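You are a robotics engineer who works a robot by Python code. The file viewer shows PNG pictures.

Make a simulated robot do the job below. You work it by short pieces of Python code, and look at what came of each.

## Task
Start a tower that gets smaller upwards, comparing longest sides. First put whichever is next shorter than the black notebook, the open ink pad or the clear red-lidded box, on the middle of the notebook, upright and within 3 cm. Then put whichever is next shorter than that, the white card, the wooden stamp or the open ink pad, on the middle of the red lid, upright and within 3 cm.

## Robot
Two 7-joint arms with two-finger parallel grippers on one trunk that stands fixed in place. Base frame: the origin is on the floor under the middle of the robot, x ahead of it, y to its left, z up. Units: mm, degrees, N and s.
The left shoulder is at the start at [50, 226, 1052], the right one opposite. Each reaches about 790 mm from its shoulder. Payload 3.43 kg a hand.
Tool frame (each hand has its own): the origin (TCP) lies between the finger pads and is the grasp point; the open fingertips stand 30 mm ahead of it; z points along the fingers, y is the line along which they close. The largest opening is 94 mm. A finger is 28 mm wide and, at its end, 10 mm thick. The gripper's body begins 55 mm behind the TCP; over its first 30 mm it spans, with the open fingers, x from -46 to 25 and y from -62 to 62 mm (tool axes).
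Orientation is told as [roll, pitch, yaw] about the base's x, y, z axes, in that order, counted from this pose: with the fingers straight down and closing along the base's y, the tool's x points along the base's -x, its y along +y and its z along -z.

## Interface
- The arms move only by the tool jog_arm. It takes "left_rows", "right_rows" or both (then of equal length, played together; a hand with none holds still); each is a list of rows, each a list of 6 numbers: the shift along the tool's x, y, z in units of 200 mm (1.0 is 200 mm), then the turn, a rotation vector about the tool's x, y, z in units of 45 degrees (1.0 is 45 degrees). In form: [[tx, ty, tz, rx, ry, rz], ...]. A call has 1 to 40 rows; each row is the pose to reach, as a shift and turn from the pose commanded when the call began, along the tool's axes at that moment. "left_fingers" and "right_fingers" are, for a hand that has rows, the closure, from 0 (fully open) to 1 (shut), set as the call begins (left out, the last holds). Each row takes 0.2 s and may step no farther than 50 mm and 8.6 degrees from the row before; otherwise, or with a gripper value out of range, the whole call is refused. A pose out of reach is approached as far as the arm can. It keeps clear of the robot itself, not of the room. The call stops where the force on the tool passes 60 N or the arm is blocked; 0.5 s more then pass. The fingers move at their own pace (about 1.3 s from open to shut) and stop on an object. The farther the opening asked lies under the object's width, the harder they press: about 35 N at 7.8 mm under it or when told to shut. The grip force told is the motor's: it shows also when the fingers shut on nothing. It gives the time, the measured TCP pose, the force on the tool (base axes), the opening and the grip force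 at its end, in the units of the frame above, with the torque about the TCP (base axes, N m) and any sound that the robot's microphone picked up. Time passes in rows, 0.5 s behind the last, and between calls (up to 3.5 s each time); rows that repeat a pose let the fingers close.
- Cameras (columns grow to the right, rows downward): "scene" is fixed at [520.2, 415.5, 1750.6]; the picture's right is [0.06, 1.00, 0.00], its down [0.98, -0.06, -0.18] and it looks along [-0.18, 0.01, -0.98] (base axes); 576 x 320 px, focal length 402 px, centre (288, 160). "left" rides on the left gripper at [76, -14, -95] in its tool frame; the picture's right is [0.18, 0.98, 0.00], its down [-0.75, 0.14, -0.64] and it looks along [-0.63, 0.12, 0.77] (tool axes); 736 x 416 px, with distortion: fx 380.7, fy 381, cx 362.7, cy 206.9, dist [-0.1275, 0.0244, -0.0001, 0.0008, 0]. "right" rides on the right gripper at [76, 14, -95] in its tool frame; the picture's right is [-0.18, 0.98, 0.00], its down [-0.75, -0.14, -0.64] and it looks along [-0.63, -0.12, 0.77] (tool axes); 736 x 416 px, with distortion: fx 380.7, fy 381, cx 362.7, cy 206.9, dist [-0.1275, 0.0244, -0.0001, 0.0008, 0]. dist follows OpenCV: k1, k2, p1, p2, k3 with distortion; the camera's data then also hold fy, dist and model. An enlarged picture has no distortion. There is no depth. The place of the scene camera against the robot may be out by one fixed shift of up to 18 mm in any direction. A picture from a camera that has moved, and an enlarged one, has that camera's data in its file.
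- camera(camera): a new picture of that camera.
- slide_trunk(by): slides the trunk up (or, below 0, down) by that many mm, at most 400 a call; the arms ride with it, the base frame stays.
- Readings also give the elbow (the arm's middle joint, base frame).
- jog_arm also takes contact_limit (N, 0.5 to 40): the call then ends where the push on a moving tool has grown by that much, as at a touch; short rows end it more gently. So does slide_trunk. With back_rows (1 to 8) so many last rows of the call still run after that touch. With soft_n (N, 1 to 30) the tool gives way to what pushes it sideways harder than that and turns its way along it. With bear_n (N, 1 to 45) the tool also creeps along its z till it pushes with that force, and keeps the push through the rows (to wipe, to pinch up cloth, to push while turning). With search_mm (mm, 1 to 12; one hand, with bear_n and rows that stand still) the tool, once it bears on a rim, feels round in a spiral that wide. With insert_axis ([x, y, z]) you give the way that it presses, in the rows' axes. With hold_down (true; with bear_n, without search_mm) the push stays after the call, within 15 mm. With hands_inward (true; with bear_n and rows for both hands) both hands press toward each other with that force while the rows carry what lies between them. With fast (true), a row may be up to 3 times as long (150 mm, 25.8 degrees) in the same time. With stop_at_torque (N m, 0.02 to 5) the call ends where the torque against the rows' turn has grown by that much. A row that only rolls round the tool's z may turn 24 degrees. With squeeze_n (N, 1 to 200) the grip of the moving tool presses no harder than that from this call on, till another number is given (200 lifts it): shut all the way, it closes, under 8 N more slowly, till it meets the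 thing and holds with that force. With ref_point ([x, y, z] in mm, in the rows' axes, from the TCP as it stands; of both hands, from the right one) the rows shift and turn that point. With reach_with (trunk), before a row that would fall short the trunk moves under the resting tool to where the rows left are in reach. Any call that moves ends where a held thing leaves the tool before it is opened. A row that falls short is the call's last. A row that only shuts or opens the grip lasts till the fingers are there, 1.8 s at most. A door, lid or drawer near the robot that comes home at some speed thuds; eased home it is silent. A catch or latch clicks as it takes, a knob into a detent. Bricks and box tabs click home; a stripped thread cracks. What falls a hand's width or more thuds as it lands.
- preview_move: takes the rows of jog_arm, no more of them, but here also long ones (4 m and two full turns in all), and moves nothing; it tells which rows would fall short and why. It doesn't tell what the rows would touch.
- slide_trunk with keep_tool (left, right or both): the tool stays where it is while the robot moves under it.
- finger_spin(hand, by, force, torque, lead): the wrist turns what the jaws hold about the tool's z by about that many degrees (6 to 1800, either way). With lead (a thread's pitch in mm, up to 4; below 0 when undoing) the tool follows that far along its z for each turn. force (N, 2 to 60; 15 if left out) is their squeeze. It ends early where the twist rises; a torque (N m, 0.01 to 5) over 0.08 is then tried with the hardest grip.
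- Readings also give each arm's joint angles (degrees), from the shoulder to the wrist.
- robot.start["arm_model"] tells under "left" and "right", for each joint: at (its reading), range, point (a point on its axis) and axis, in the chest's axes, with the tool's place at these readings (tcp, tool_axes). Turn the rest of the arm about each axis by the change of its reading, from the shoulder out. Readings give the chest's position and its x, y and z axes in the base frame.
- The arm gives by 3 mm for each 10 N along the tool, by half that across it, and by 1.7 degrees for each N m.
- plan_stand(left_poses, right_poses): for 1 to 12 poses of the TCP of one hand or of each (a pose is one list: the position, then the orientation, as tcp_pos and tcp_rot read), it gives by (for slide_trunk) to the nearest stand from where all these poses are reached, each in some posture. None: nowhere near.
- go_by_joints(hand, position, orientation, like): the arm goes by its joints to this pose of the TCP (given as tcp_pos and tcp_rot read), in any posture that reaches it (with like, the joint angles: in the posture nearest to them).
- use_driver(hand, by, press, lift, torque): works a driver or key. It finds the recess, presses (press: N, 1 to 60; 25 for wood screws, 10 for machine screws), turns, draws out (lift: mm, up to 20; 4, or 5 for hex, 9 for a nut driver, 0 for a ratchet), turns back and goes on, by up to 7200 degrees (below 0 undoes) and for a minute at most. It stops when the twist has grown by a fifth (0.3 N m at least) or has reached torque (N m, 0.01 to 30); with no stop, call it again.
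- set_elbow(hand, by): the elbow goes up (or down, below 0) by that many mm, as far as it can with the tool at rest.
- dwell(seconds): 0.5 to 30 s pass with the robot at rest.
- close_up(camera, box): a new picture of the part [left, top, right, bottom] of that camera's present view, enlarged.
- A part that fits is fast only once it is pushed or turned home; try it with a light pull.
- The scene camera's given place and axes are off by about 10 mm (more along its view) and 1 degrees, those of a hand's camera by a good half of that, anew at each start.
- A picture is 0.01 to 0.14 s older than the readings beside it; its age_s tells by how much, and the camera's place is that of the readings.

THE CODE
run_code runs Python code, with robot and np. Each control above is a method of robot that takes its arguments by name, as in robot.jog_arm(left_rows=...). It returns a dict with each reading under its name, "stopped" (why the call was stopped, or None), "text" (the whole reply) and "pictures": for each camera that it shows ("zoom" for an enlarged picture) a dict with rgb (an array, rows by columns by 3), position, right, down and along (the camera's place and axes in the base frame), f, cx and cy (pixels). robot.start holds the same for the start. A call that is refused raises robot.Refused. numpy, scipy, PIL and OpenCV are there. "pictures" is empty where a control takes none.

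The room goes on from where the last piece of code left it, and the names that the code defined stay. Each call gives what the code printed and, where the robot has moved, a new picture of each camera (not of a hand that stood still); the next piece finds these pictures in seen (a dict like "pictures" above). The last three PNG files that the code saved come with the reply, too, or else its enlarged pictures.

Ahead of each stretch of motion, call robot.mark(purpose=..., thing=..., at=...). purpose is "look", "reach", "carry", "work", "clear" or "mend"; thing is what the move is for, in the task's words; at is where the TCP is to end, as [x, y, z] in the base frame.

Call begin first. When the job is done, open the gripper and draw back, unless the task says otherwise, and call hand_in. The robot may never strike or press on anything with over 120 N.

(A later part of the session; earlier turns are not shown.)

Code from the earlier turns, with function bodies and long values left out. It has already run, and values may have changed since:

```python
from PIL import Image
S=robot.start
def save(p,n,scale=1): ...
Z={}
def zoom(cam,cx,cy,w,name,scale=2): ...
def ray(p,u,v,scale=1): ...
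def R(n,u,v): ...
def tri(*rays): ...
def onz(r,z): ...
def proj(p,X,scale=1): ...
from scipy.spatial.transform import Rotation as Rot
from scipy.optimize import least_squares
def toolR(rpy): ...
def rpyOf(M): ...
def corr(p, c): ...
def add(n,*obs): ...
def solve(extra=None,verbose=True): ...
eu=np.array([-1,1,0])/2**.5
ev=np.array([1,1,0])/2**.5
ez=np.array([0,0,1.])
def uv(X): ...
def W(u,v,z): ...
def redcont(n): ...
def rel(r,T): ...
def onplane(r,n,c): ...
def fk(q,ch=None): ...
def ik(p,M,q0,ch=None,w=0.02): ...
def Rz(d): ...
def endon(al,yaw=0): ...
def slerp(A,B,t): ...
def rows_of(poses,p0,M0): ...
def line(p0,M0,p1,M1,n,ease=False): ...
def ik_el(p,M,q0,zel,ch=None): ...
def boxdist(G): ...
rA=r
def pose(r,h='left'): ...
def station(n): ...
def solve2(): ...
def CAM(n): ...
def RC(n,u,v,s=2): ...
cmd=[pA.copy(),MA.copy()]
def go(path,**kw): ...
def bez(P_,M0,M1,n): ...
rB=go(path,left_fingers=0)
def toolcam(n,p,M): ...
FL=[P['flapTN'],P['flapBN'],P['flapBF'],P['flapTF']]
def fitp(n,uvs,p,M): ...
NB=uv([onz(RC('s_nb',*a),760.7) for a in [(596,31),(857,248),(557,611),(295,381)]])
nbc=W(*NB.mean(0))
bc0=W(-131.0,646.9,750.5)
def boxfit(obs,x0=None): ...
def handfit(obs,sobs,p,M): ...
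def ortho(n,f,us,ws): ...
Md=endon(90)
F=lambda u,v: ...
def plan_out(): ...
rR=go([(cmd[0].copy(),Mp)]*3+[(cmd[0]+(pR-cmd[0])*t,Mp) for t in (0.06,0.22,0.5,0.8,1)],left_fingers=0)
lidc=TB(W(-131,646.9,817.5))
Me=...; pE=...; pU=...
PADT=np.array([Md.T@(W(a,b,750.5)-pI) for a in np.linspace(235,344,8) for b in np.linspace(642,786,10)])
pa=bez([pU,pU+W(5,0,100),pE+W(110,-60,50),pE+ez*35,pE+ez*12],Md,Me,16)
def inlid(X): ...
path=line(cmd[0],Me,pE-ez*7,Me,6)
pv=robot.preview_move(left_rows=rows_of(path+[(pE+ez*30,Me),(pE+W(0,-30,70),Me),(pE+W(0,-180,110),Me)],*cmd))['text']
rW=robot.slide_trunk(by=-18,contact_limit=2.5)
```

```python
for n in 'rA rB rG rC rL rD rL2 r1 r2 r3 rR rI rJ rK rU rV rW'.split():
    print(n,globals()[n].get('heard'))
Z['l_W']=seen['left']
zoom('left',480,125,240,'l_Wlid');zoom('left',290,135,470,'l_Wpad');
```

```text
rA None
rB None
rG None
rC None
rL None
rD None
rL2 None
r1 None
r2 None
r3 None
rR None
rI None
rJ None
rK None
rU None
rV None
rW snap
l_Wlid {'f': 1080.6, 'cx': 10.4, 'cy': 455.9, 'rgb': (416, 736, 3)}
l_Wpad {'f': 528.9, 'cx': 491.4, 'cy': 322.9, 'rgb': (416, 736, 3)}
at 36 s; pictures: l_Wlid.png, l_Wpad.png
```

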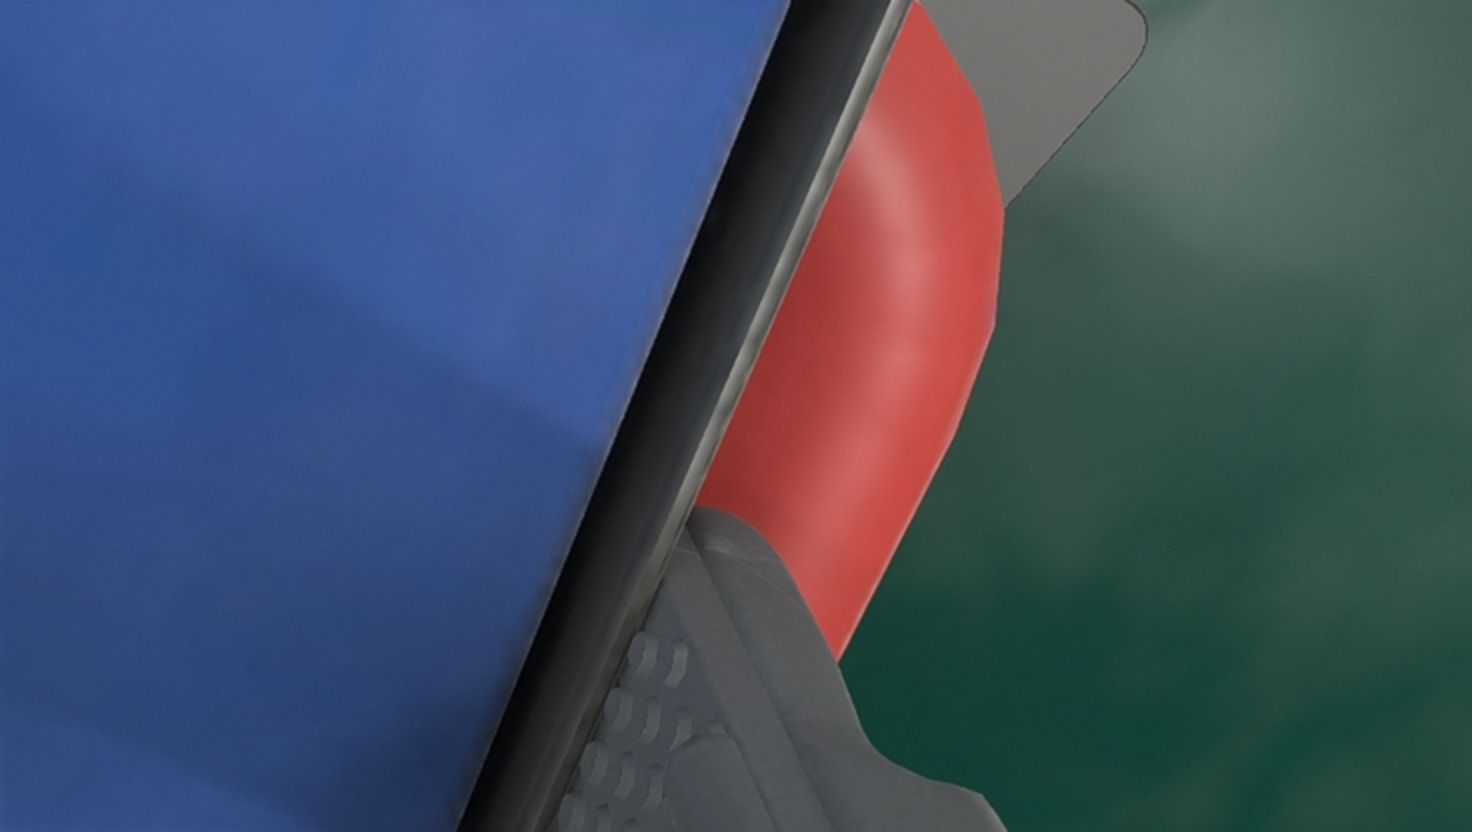

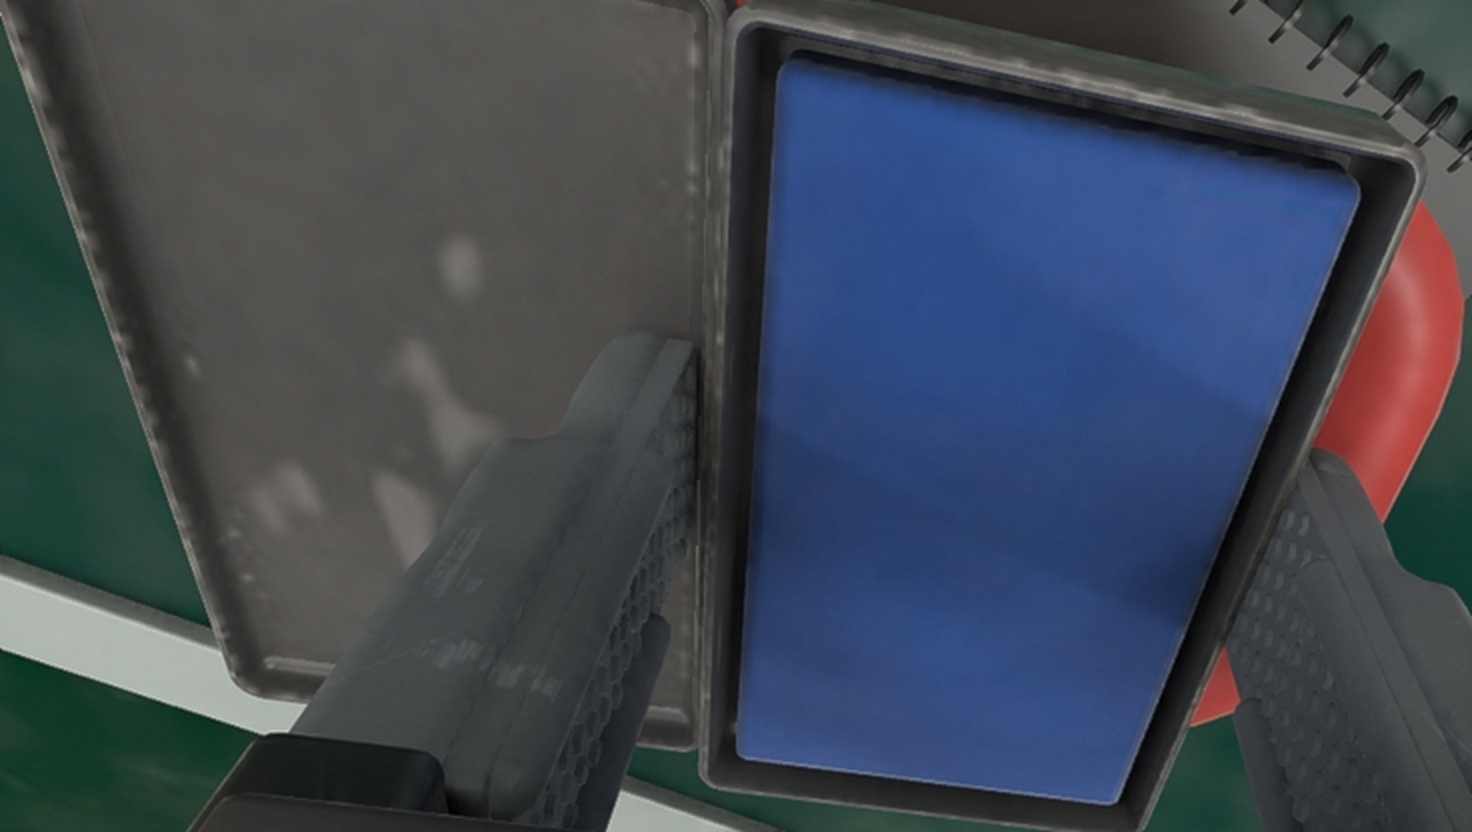

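```python
vc=646.55
def mir(X): a=uv(X);return W(a[0],2*vc-a[1],a[2])
LIDP=FL+[W(-60.9,601.9,800.8),W(-54.7,606.5,801),W(-50.1,612.8,800.8)]+[mir(W(-60.9,601.9,800.8)),mir(W(-54.7,606.5,801))]
BODY=[W(-70.1,613.3,753.2),W(-65.3,616.9,753.3),W(-61.7,621.6,753.3),W(-59.7,627.4,752.6)];BODY+=[mir(b) for b in BODY]
def sepfit(n,r,lp,bp,x0):
    tc=toolcam(n,*pose(r))
    def T(x,X): return Rot.from_rotvec(np.radians(x[3]*eu+x[4]*ev+x[5]*ez)).apply(X-bc0)+bc0+W(*x[:3])
    def f(x): return np.concatenate([proj(tc,T(x,X+ez*x[6]+eu*x[7]),2)-u for X,u in zip(LIDP,lp)]+[proj(tc,T(x,X),2)-u for X,u in zip(BODY,bp)]+[[x[7]*5]])
    s=least_squares(f,np.array(x0,float));print(n,s.x.round(2).tolist(),np.abs(s.fun).max().round(1),'near bottom z',T(s.x,W(-60,vc,750.5))[2].round(1))
sepfit('l_Bbox',rB,[(1088,451),(997,641),(375,541),(381,331),(1270,462),(1223,510),(1150,544),(133,260),(180,330)],[(962,698),(931,728),(883,751),(822,761),(310,595),(338,636),(383,674),(440,703)],[0]*8)
sepfit('l_Rbox',rR,[(1097,257),(1008,461),(419,352),(434,128),(1272,295),(1227,336),(1157,362),(192,73),(234,140)],[(970,567),(939,595),(893,615),(834,624),(344,459),(373,499),(418,536),(475,565)],[200,140,10,0,0,20,0,0])
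```

```text
l_Bbox [1.48, 1.91, 0.43, -0.21, 0.14, -0.05, -0.9, -0.74] 3.7 near bottom z 751.1
l_Rbox [200.15, 141.35, 14.17, -0.32, -1.02, 19.3, 1.4, -1.07] 5.9 near bottom z 763.4
at 36 s; pictures: none, as the robot has not moved
```

```python
cmd[0]=np.array(rW['left_tcp_pos']);cmd[1]=Me
hb=np.array([np.cos(np.radians(240)),np.sin(np.radians(240)),0])
p0=cmd[0].copy();pF=p0+hb*190+ez*55
path=[(p0,Me)]*3+bez([p0,p0+ez*55,p0+ez*60+hb*40,pF],Me,Me,11)
pv=robot.preview_move(left_rows=rows_of(path,*cmd))['text'];print(pv)
if pv.startswith('every'):
    robot.mark(purpose='clear',thing='open ink pad',at=[float(a) for a in pF])
    rF=go(path,left_fingers=0);print(rF.get('heard'))
    zoom('scene',390,215,220,'s_F');zoom('left',350,135,440,'l_F');
```

```text
every row is in reach
stopped None | t 39.8 uv [ 41.1 595.3 921.8] err [ 1.  -1.3  1. ] rot err [0.19, -0.31, 0.2]
{'left_tcp_pos': [391.9, 450.0, 921.8], 'left_tcp_rot': [-0.2, -0.3, 64.7], 'left_contact_force': [0.9, -0.2, 0.1], 'left_moment': [0.0, -0.01, 0.01], 'left_finger_gap': 94.0, 'left_gripper_force': 0.0, 'left_joint angles': [-15.7, 131.6, -5.6, 100.1, 129.3, -63.3, 69.0], 'left_elbow': [124.3, 454.3, 1229.3], "left joints allow a turn about the tool's z of": [250.0, -110.0], 'chest position': [0.5, -0.0, 1043.8]}
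None
s_F {'f': 1051.3, 'cx': 20.9, 'cy': 16.0, 'rgb': (320, 576, 3)}
l_F {'f': 587.0, 'cx': 392.0, 'cy': 330.3, 'rgb': (416, 736, 3)}
at 40 s; pictures: scene, left, s_F.png, l_F.png
```

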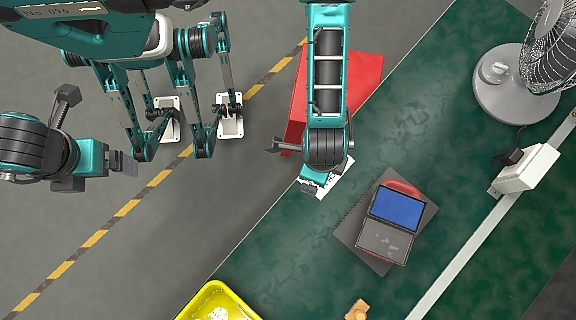

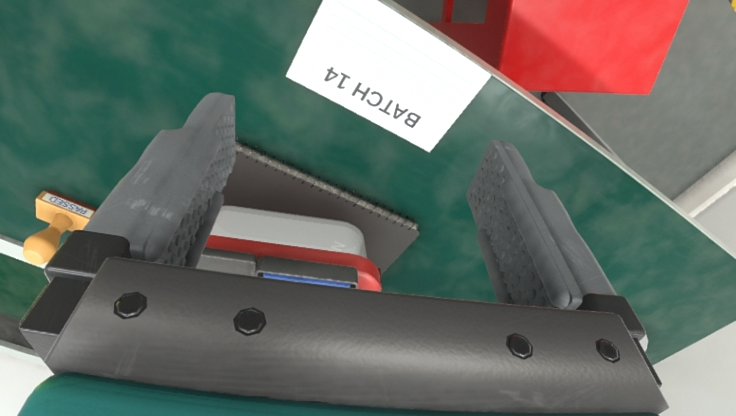

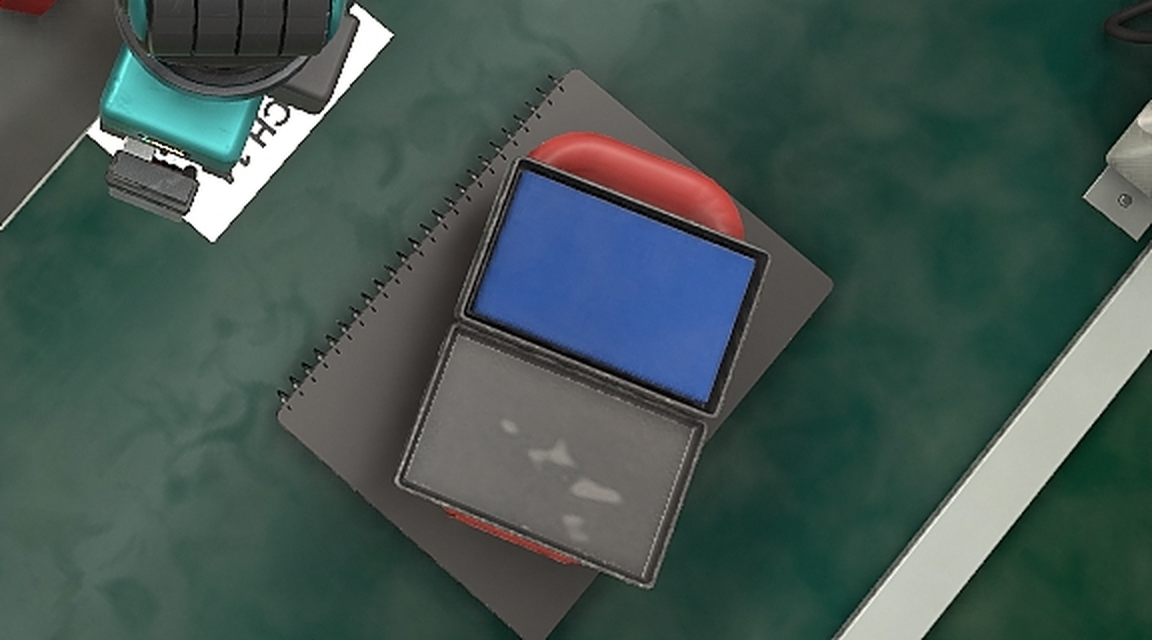

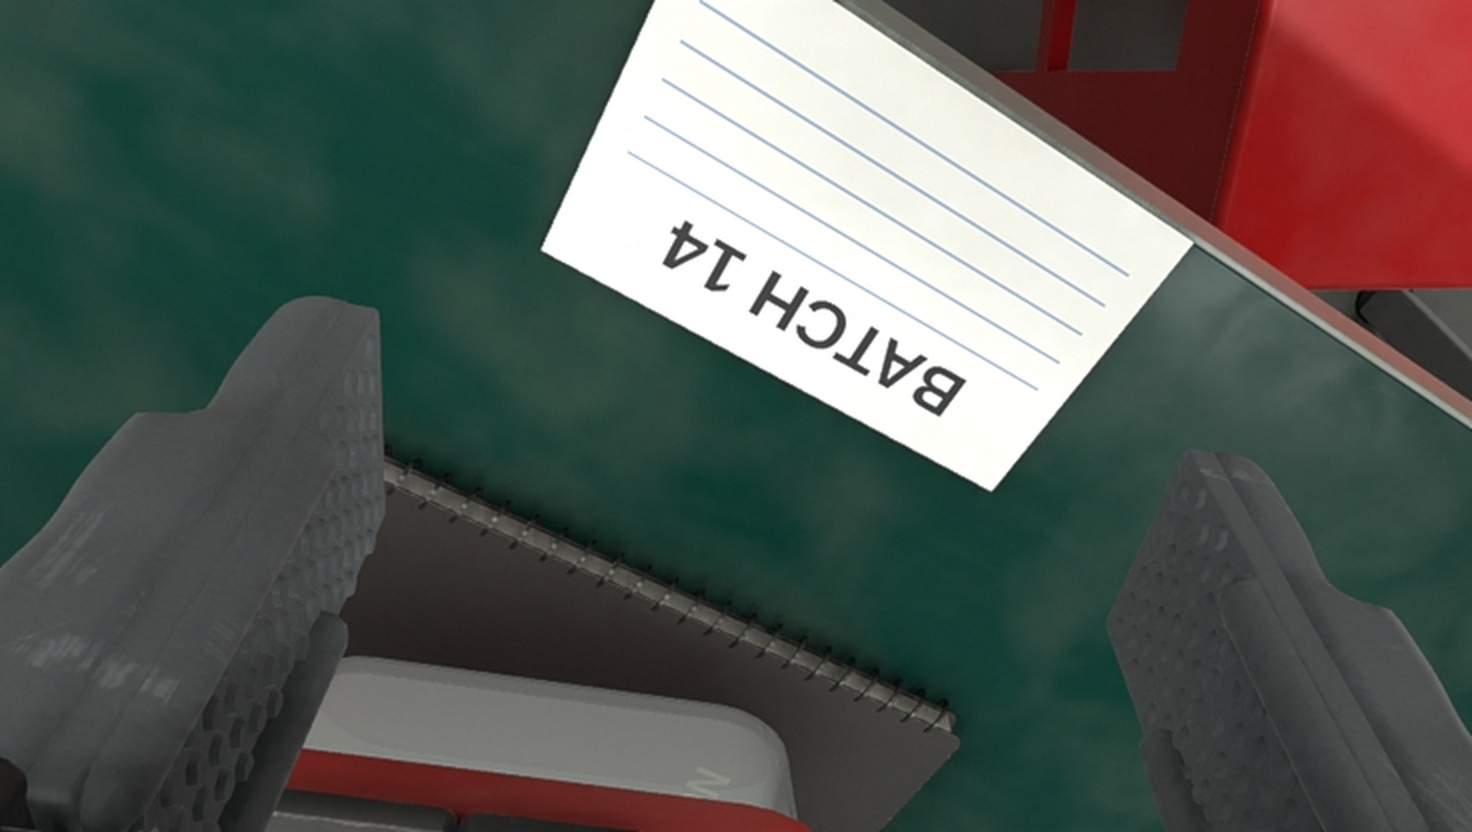

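```python
zoom('left',303,248,200,'l_Fside')
Image.open('l_Fside.png').save('l_Fside.png')
nb=uv([onz(RC('s_F',*a),760.7) for a in [(575,67),(835,285),(274,417)]]);print('notebook corners',nb,'start',NB[[0,1,3]])
padc=[onz(RC('s_F',*a),z) for a,z in (((520,155),845),((771,253),845),((652,590),839),((393,484),839))]
print('pad corners from lid centre',np.array([inlid(a) for a in padc]),'centre',inlid(np.mean(padc,0)))
print('lid ends',inlid(onz(RC('s_F',660,157),828)),inlid(onz(RC('s_F',510,543),826)))
print('box from notebook middle',uv(lidc-nbc))
tc=toolcam('l_F',*pose(rF));print('card',uv([onz(ray(tc,*a,2),751.8) for a in [(1194,244),(991,491),(541,249)]]))
```

```text
l_Fside {'f': 1359.8, 'cx': 590.1, 'cy': 56.1, 'rgb': (416, 736, 3)}
notebook corners [[172.4 717.  760.7]
 [171.6 864.5 760.7]
 [-36.3 715.9 760.7]] start [[172.2 717.1 760.7]
 [172.  864.8 760.7]
 [-36.4 716.  760.7]]
pad corners from lid centre [[ 59.3 -54.4  14.9]
 [ 59.1  52.9  14.9]
 [-84.   53.4   8.9]
 [-83.6 -56.    8.9]] centre [-12.3  -1.   11.9]
lid ends [83.1  2.2 -2.1] [-87.7  -2.2  -4.1]
box from notebook middle [ 0.9 -1.9 69.4]
card [[133.5 568.1 751.8]
 [133.1 643.9 751.8]
 [  6.1 643.6 751.8]]
at 40 s; pictures: l_Fside.png
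```

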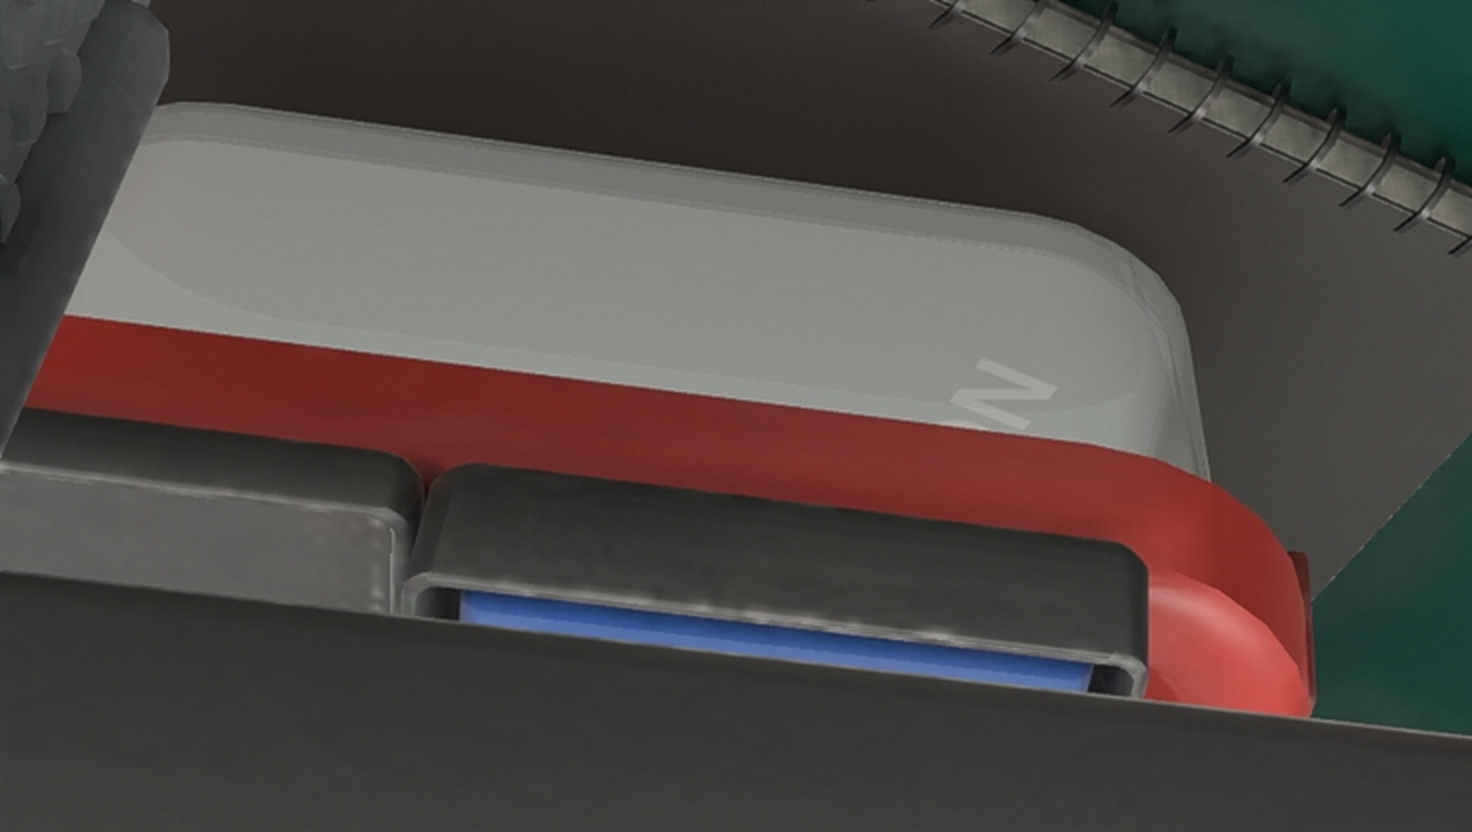

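```python
tc=toolcam('l_Fside',*pose(rF));n_=Rz(19.5)@ev;c_=lidc@n_-1.0
sk=[onplane(ray(tc,*a,2),n_,c_-49.15) for a in [(200,332),(1060,439)]];bo=[onplane(ray(tc,*a,2),n_,c_-36.3) for a in [(260,108),(1020,212)]]
print('now',[a[2].round(1) for a in sk],[a[2].round(1) for a in bo],[(a[2]-b[2]).round(1) for a,b in zip(sk,bo)])
sk=[onplane(RC(n,*a),ev,646.8-49.15) for n,a in [('l_box3',(415,553)),('l_box2',(437,259))]];bo=[onplane(RC(n,*a),ev,646.8-36.3) for n,a in [('l_box3',(612,256)),('l_box2',(450,38))]]
print('start',[a[2].round(1) for a in sk],[a[2].round(1) for a in bo],[(a[2]-b[2]).round(1) for a,b in zip(sk,bo)])
```

```text
now [np.float64(813.5), np.float64(813.0)] [np.float64(763.7), np.float64(763.5)] [np.float64(49.8), np.float64(49.5)]
start [np.float64(800.9), np.float64(801.3)] [np.float64(752.7), np.float64(752.9)] [np.float64(48.1), np.float64(48.5)]
at 40 s; pictures: none, as the robot has not moved
```

```python
zoom('left',338,255,123,'l_F6');zoom('scene',400,192,96,'s_F6');zoom('left',385,85,280,'l_Fcard');
```

```text
l_F6 {'f': 2241.8, 'cx': 516.1, 'cy': -78.6, 'rgb': (416, 736, 3)}
s_F6 {'f': 2406.1, 'cx': -383.2, 'cy': -31.8, 'rgb': (320, 576, 3)}
l_Fcard {'f': 928.7, 'cx': 308.9, 'cy': 520.5, 'rgb': (416, 736, 3)}
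at 40 s; pictures: l_F6.png, s_F6.png, l_Fcard.png
```

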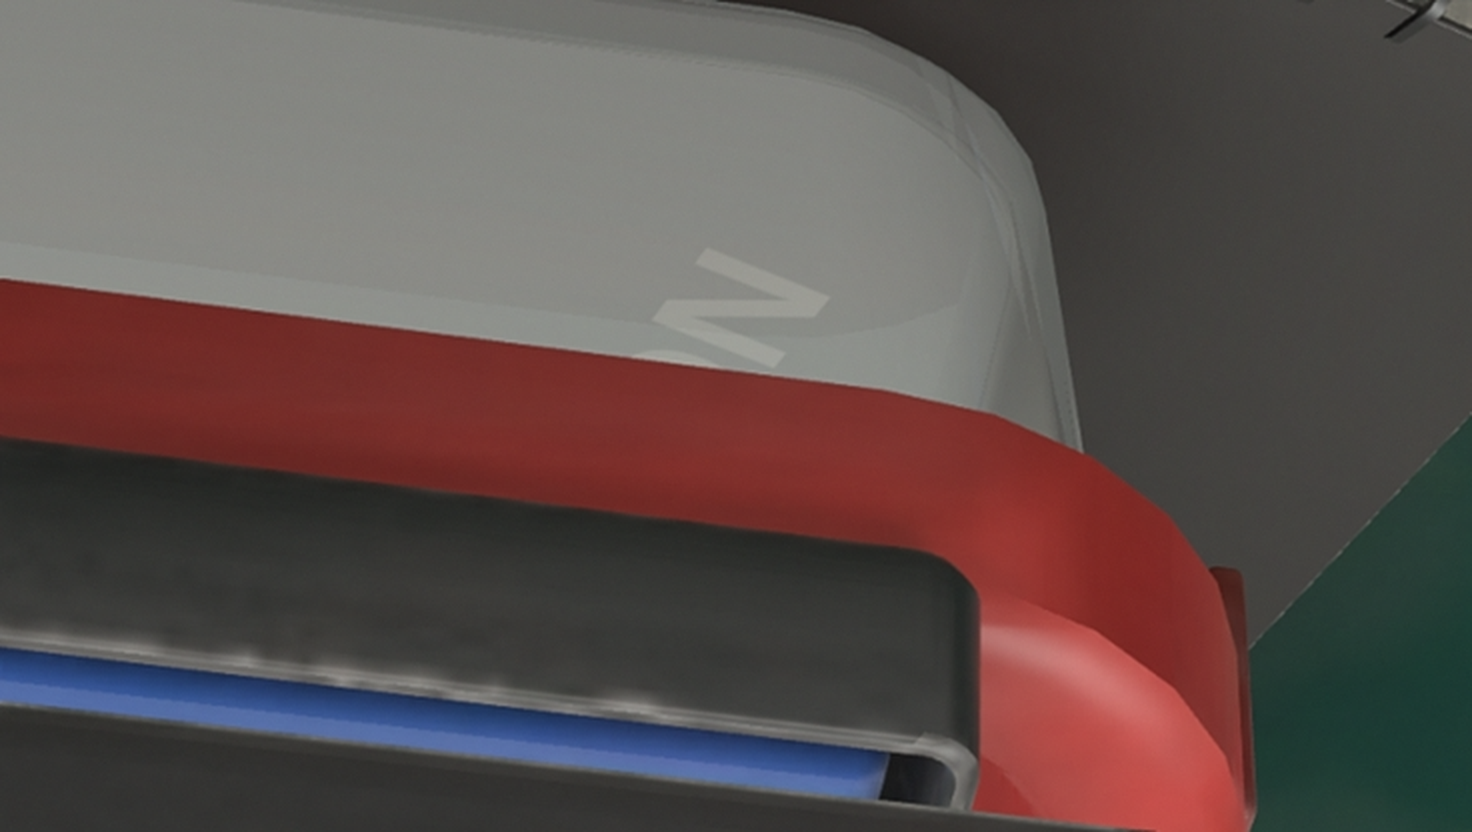

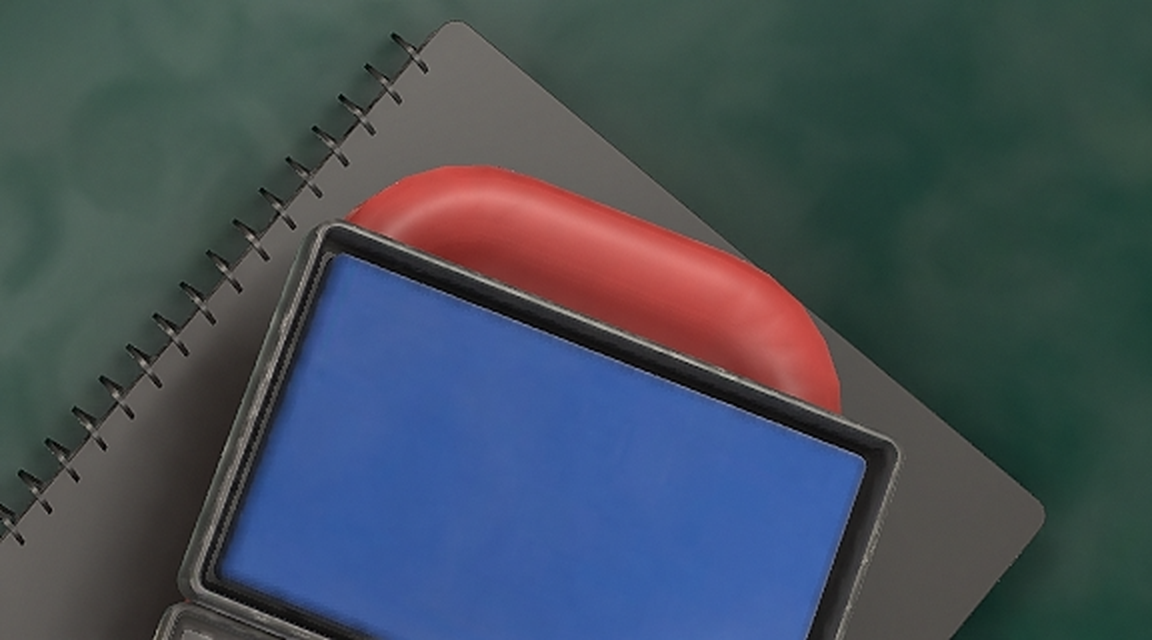

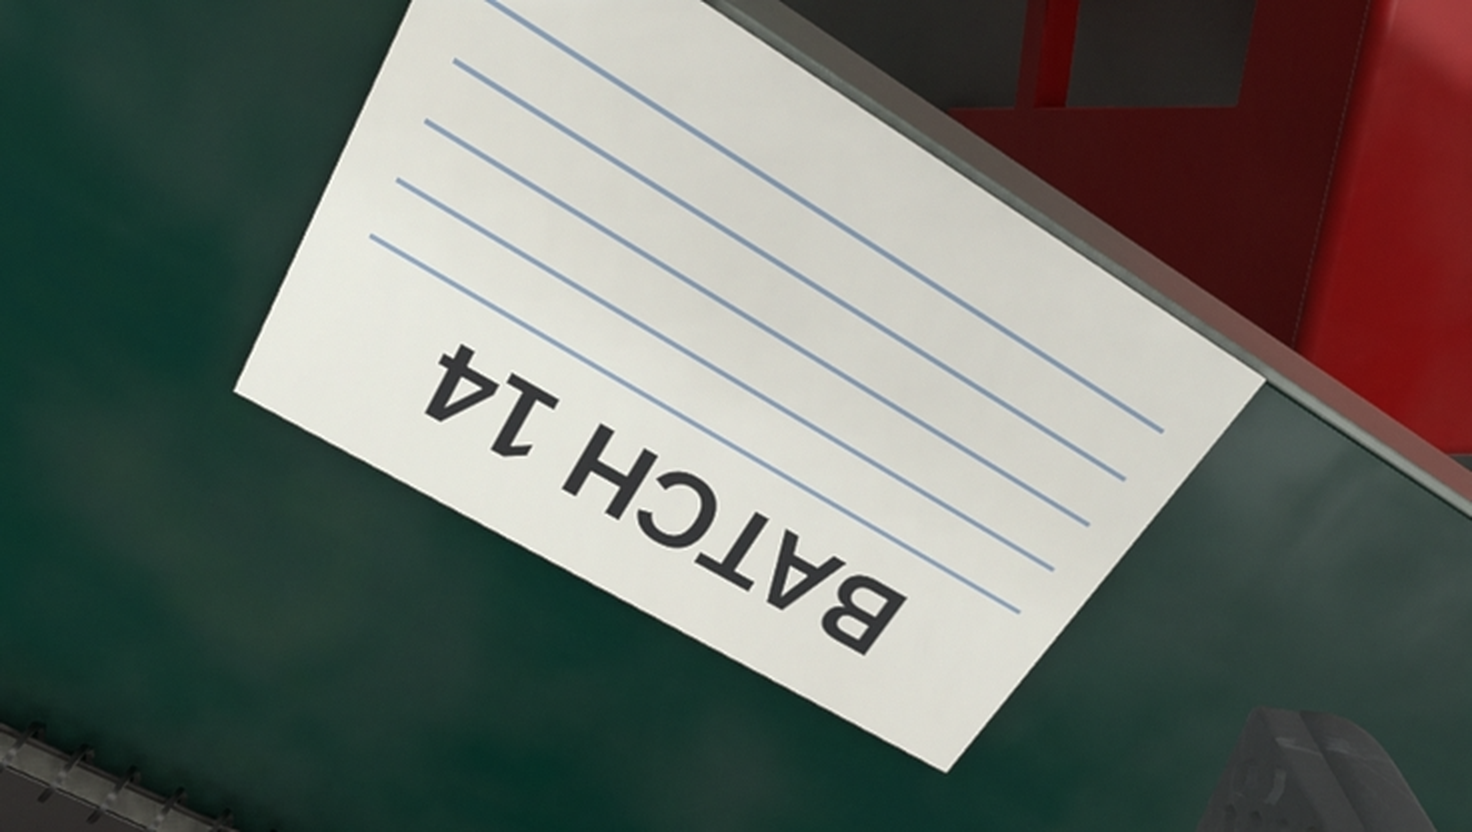

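```python
OB=[]
def ob(pic,ring,side,end,k0,lst):
    for i,a in enumerate(lst): OB.append((pic,ring,side,end,k0+i,np.array(a,float)))
ob('l_box2','lb',-1,1,0,[(437,259),(521,226),(613,211),(706,215),(792,238)]);ob('l_box2','lt',-1,1,2,[(620,328),(716,332),(805,353)])
ob('l_box2','b',-1,1,0,[(450,38),(507,15),(568,6),(632,9),(692,24),(742,50),(775,84)])
ob('l_box3','lb',-1,-1,0,[(415,553),(353,597),(317,645)]);ob('l_box3','b',-1,-1,0,[(612,256)])
ob('l_Abox','lb',-1,1,2,[(1212,481),(1161,527),(1088,560)]);ob('l_Abox','lb',1,1,1,[(155,230),(174,298),(218,364),(286,423)])
ob('l_Abox','lt',-1,1,2,[(1268,365),(1212,413),(1138,445)]);ob('l_Abox','lt',1,1,2,[(170,162),(215,234),(286,295)])
ob('l_Abox','b',-1,1,2,[(966,690),(931,722),(884,744),(826,754),(765,751)]);ob('l_Abox','b',1,1,2,[(321,586),(347,628),(389,665),(442,693)])
ob('l_Bbox','lb',-1,1,2,[(1270,462),(1223,510),(1150,544)]);ob('l_Bbox','lb',1,1,2,[(133,260),(180,330)])
ob('l_Bbox','b',-1,1,2,[(962,698),(931,728),(883,751),(822,761)]);ob('l_Bbox','b',1,1,2,[(310,595),(338,636),(383,674),(440,703)])
ob('l_Rbox','lb',-1,1,2,[(1272,295),(1227,336),(1157,362)]);ob('l_Rbox','lb',1,1,2,[(192,73),(234,140)])
ob('l_Rbox','b',-1,1,2,[(970,567),(939,595),(893,615),(834,624)]);ob('l_Rbox','b',1,1,2,[(344,459),(373,499),(418,536),(475,565)])
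ob('l_F6','lb',-1,1,0,[(886,391),(995,415),(1093,459),(1171,517),(1219,586)]);ob('l_F6','lt',-1,1,2,[(1100,634),(1178,690),(1227,757)])
ob('l_F6','b',-1,1,0,[(778,9),(862,28),(937,63),(995,108),(1032,161)])
stn={'l_box2':(0,S),'l_box3':(0,S),'l_Abox':(1,rA),'l_Bbox':(2,rB),'l_Rbox':(3,rR),'l_F6':(4,rF)}
def fres(x):
    al,wl,rl,zl,hs,ab,wb,rb=x[:8];B0=x[8:12];B1=x[12:16];dR=x[16:19];dF=np.array([x[19],0,x[20]]);st=x[21:].reshape(5,6)
    r=list((st/[1.5,1.5,1.5,.2,.2,.2]).ravel())+[(wl-49.15)/.2,(al-85.0)/.5,dR[0]/1.0]
    cams={n:toolcam(n,pose(q)[0]+st[i,:3],Rot.from_rotvec(np.radians(st[i,3:])).as_matrix()@pose(q)[1]) for n,(i,q) in stn.items()}
    for pic,ring,side,end,k,a in OB:
        A,Wd,rr,z=(ab,wb,rb,0) if ring=='b' else (al,wl,rl,zl+(hs if ring=='lt' else 0))
        t=np.radians(15*k);X=np.array([end*(A-rr+rr*np.sin(t)),side*(Wd-rr+rr*np.cos(t)),z])
        i=stn[pic][0]
        if ring!='b' and i>=3: X=X+(dR if i==3 else dF)
        B=B0 if i<3 else B1
        r+=list((proj(cams[pic],Rz(B[3])@W(*X)+W(*B[:3]),2)-a)/2.5)
    return np.array(r)
so=least_squares(fres,np.concatenate([[85,49,30,48,14.5,72,36,22],[-131,646.7,753,0],[68.5,788.5,764,19.5],np.zeros(5),np.zeros(30)]),loss='soft_l1')
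sd=np.sqrt(np.diag(np.linalg.inv(so.jac.T@so.jac)))
with np.printoptions(precision=2):
    print('rms',so.fun.std(),'shape',so.x[:8],'\nposes',so.x[8:16],'\nbefore snap',so.x[16:19],sd[16:19],'\nnow du,dz',so.x[19:21],sd[19:21])
```

```text
rms 0.9327639805881693 shape [85.31 49.09 29.88 48.2  14.77 72.87 37.2  23.7 ] 
poses [-132.16  648.1   751.26   -0.07   67.53  787.32  765.02   19.31] 
before snap [0.09 0.15 1.6 ] [0.62 0.27 0.68] 
now du,dz [0.14 0.22] [0.34 0.47]
at 40 s; pictures: none, as the robot has not moved
```

Request:
hand_in()

```text
Handed in.
```

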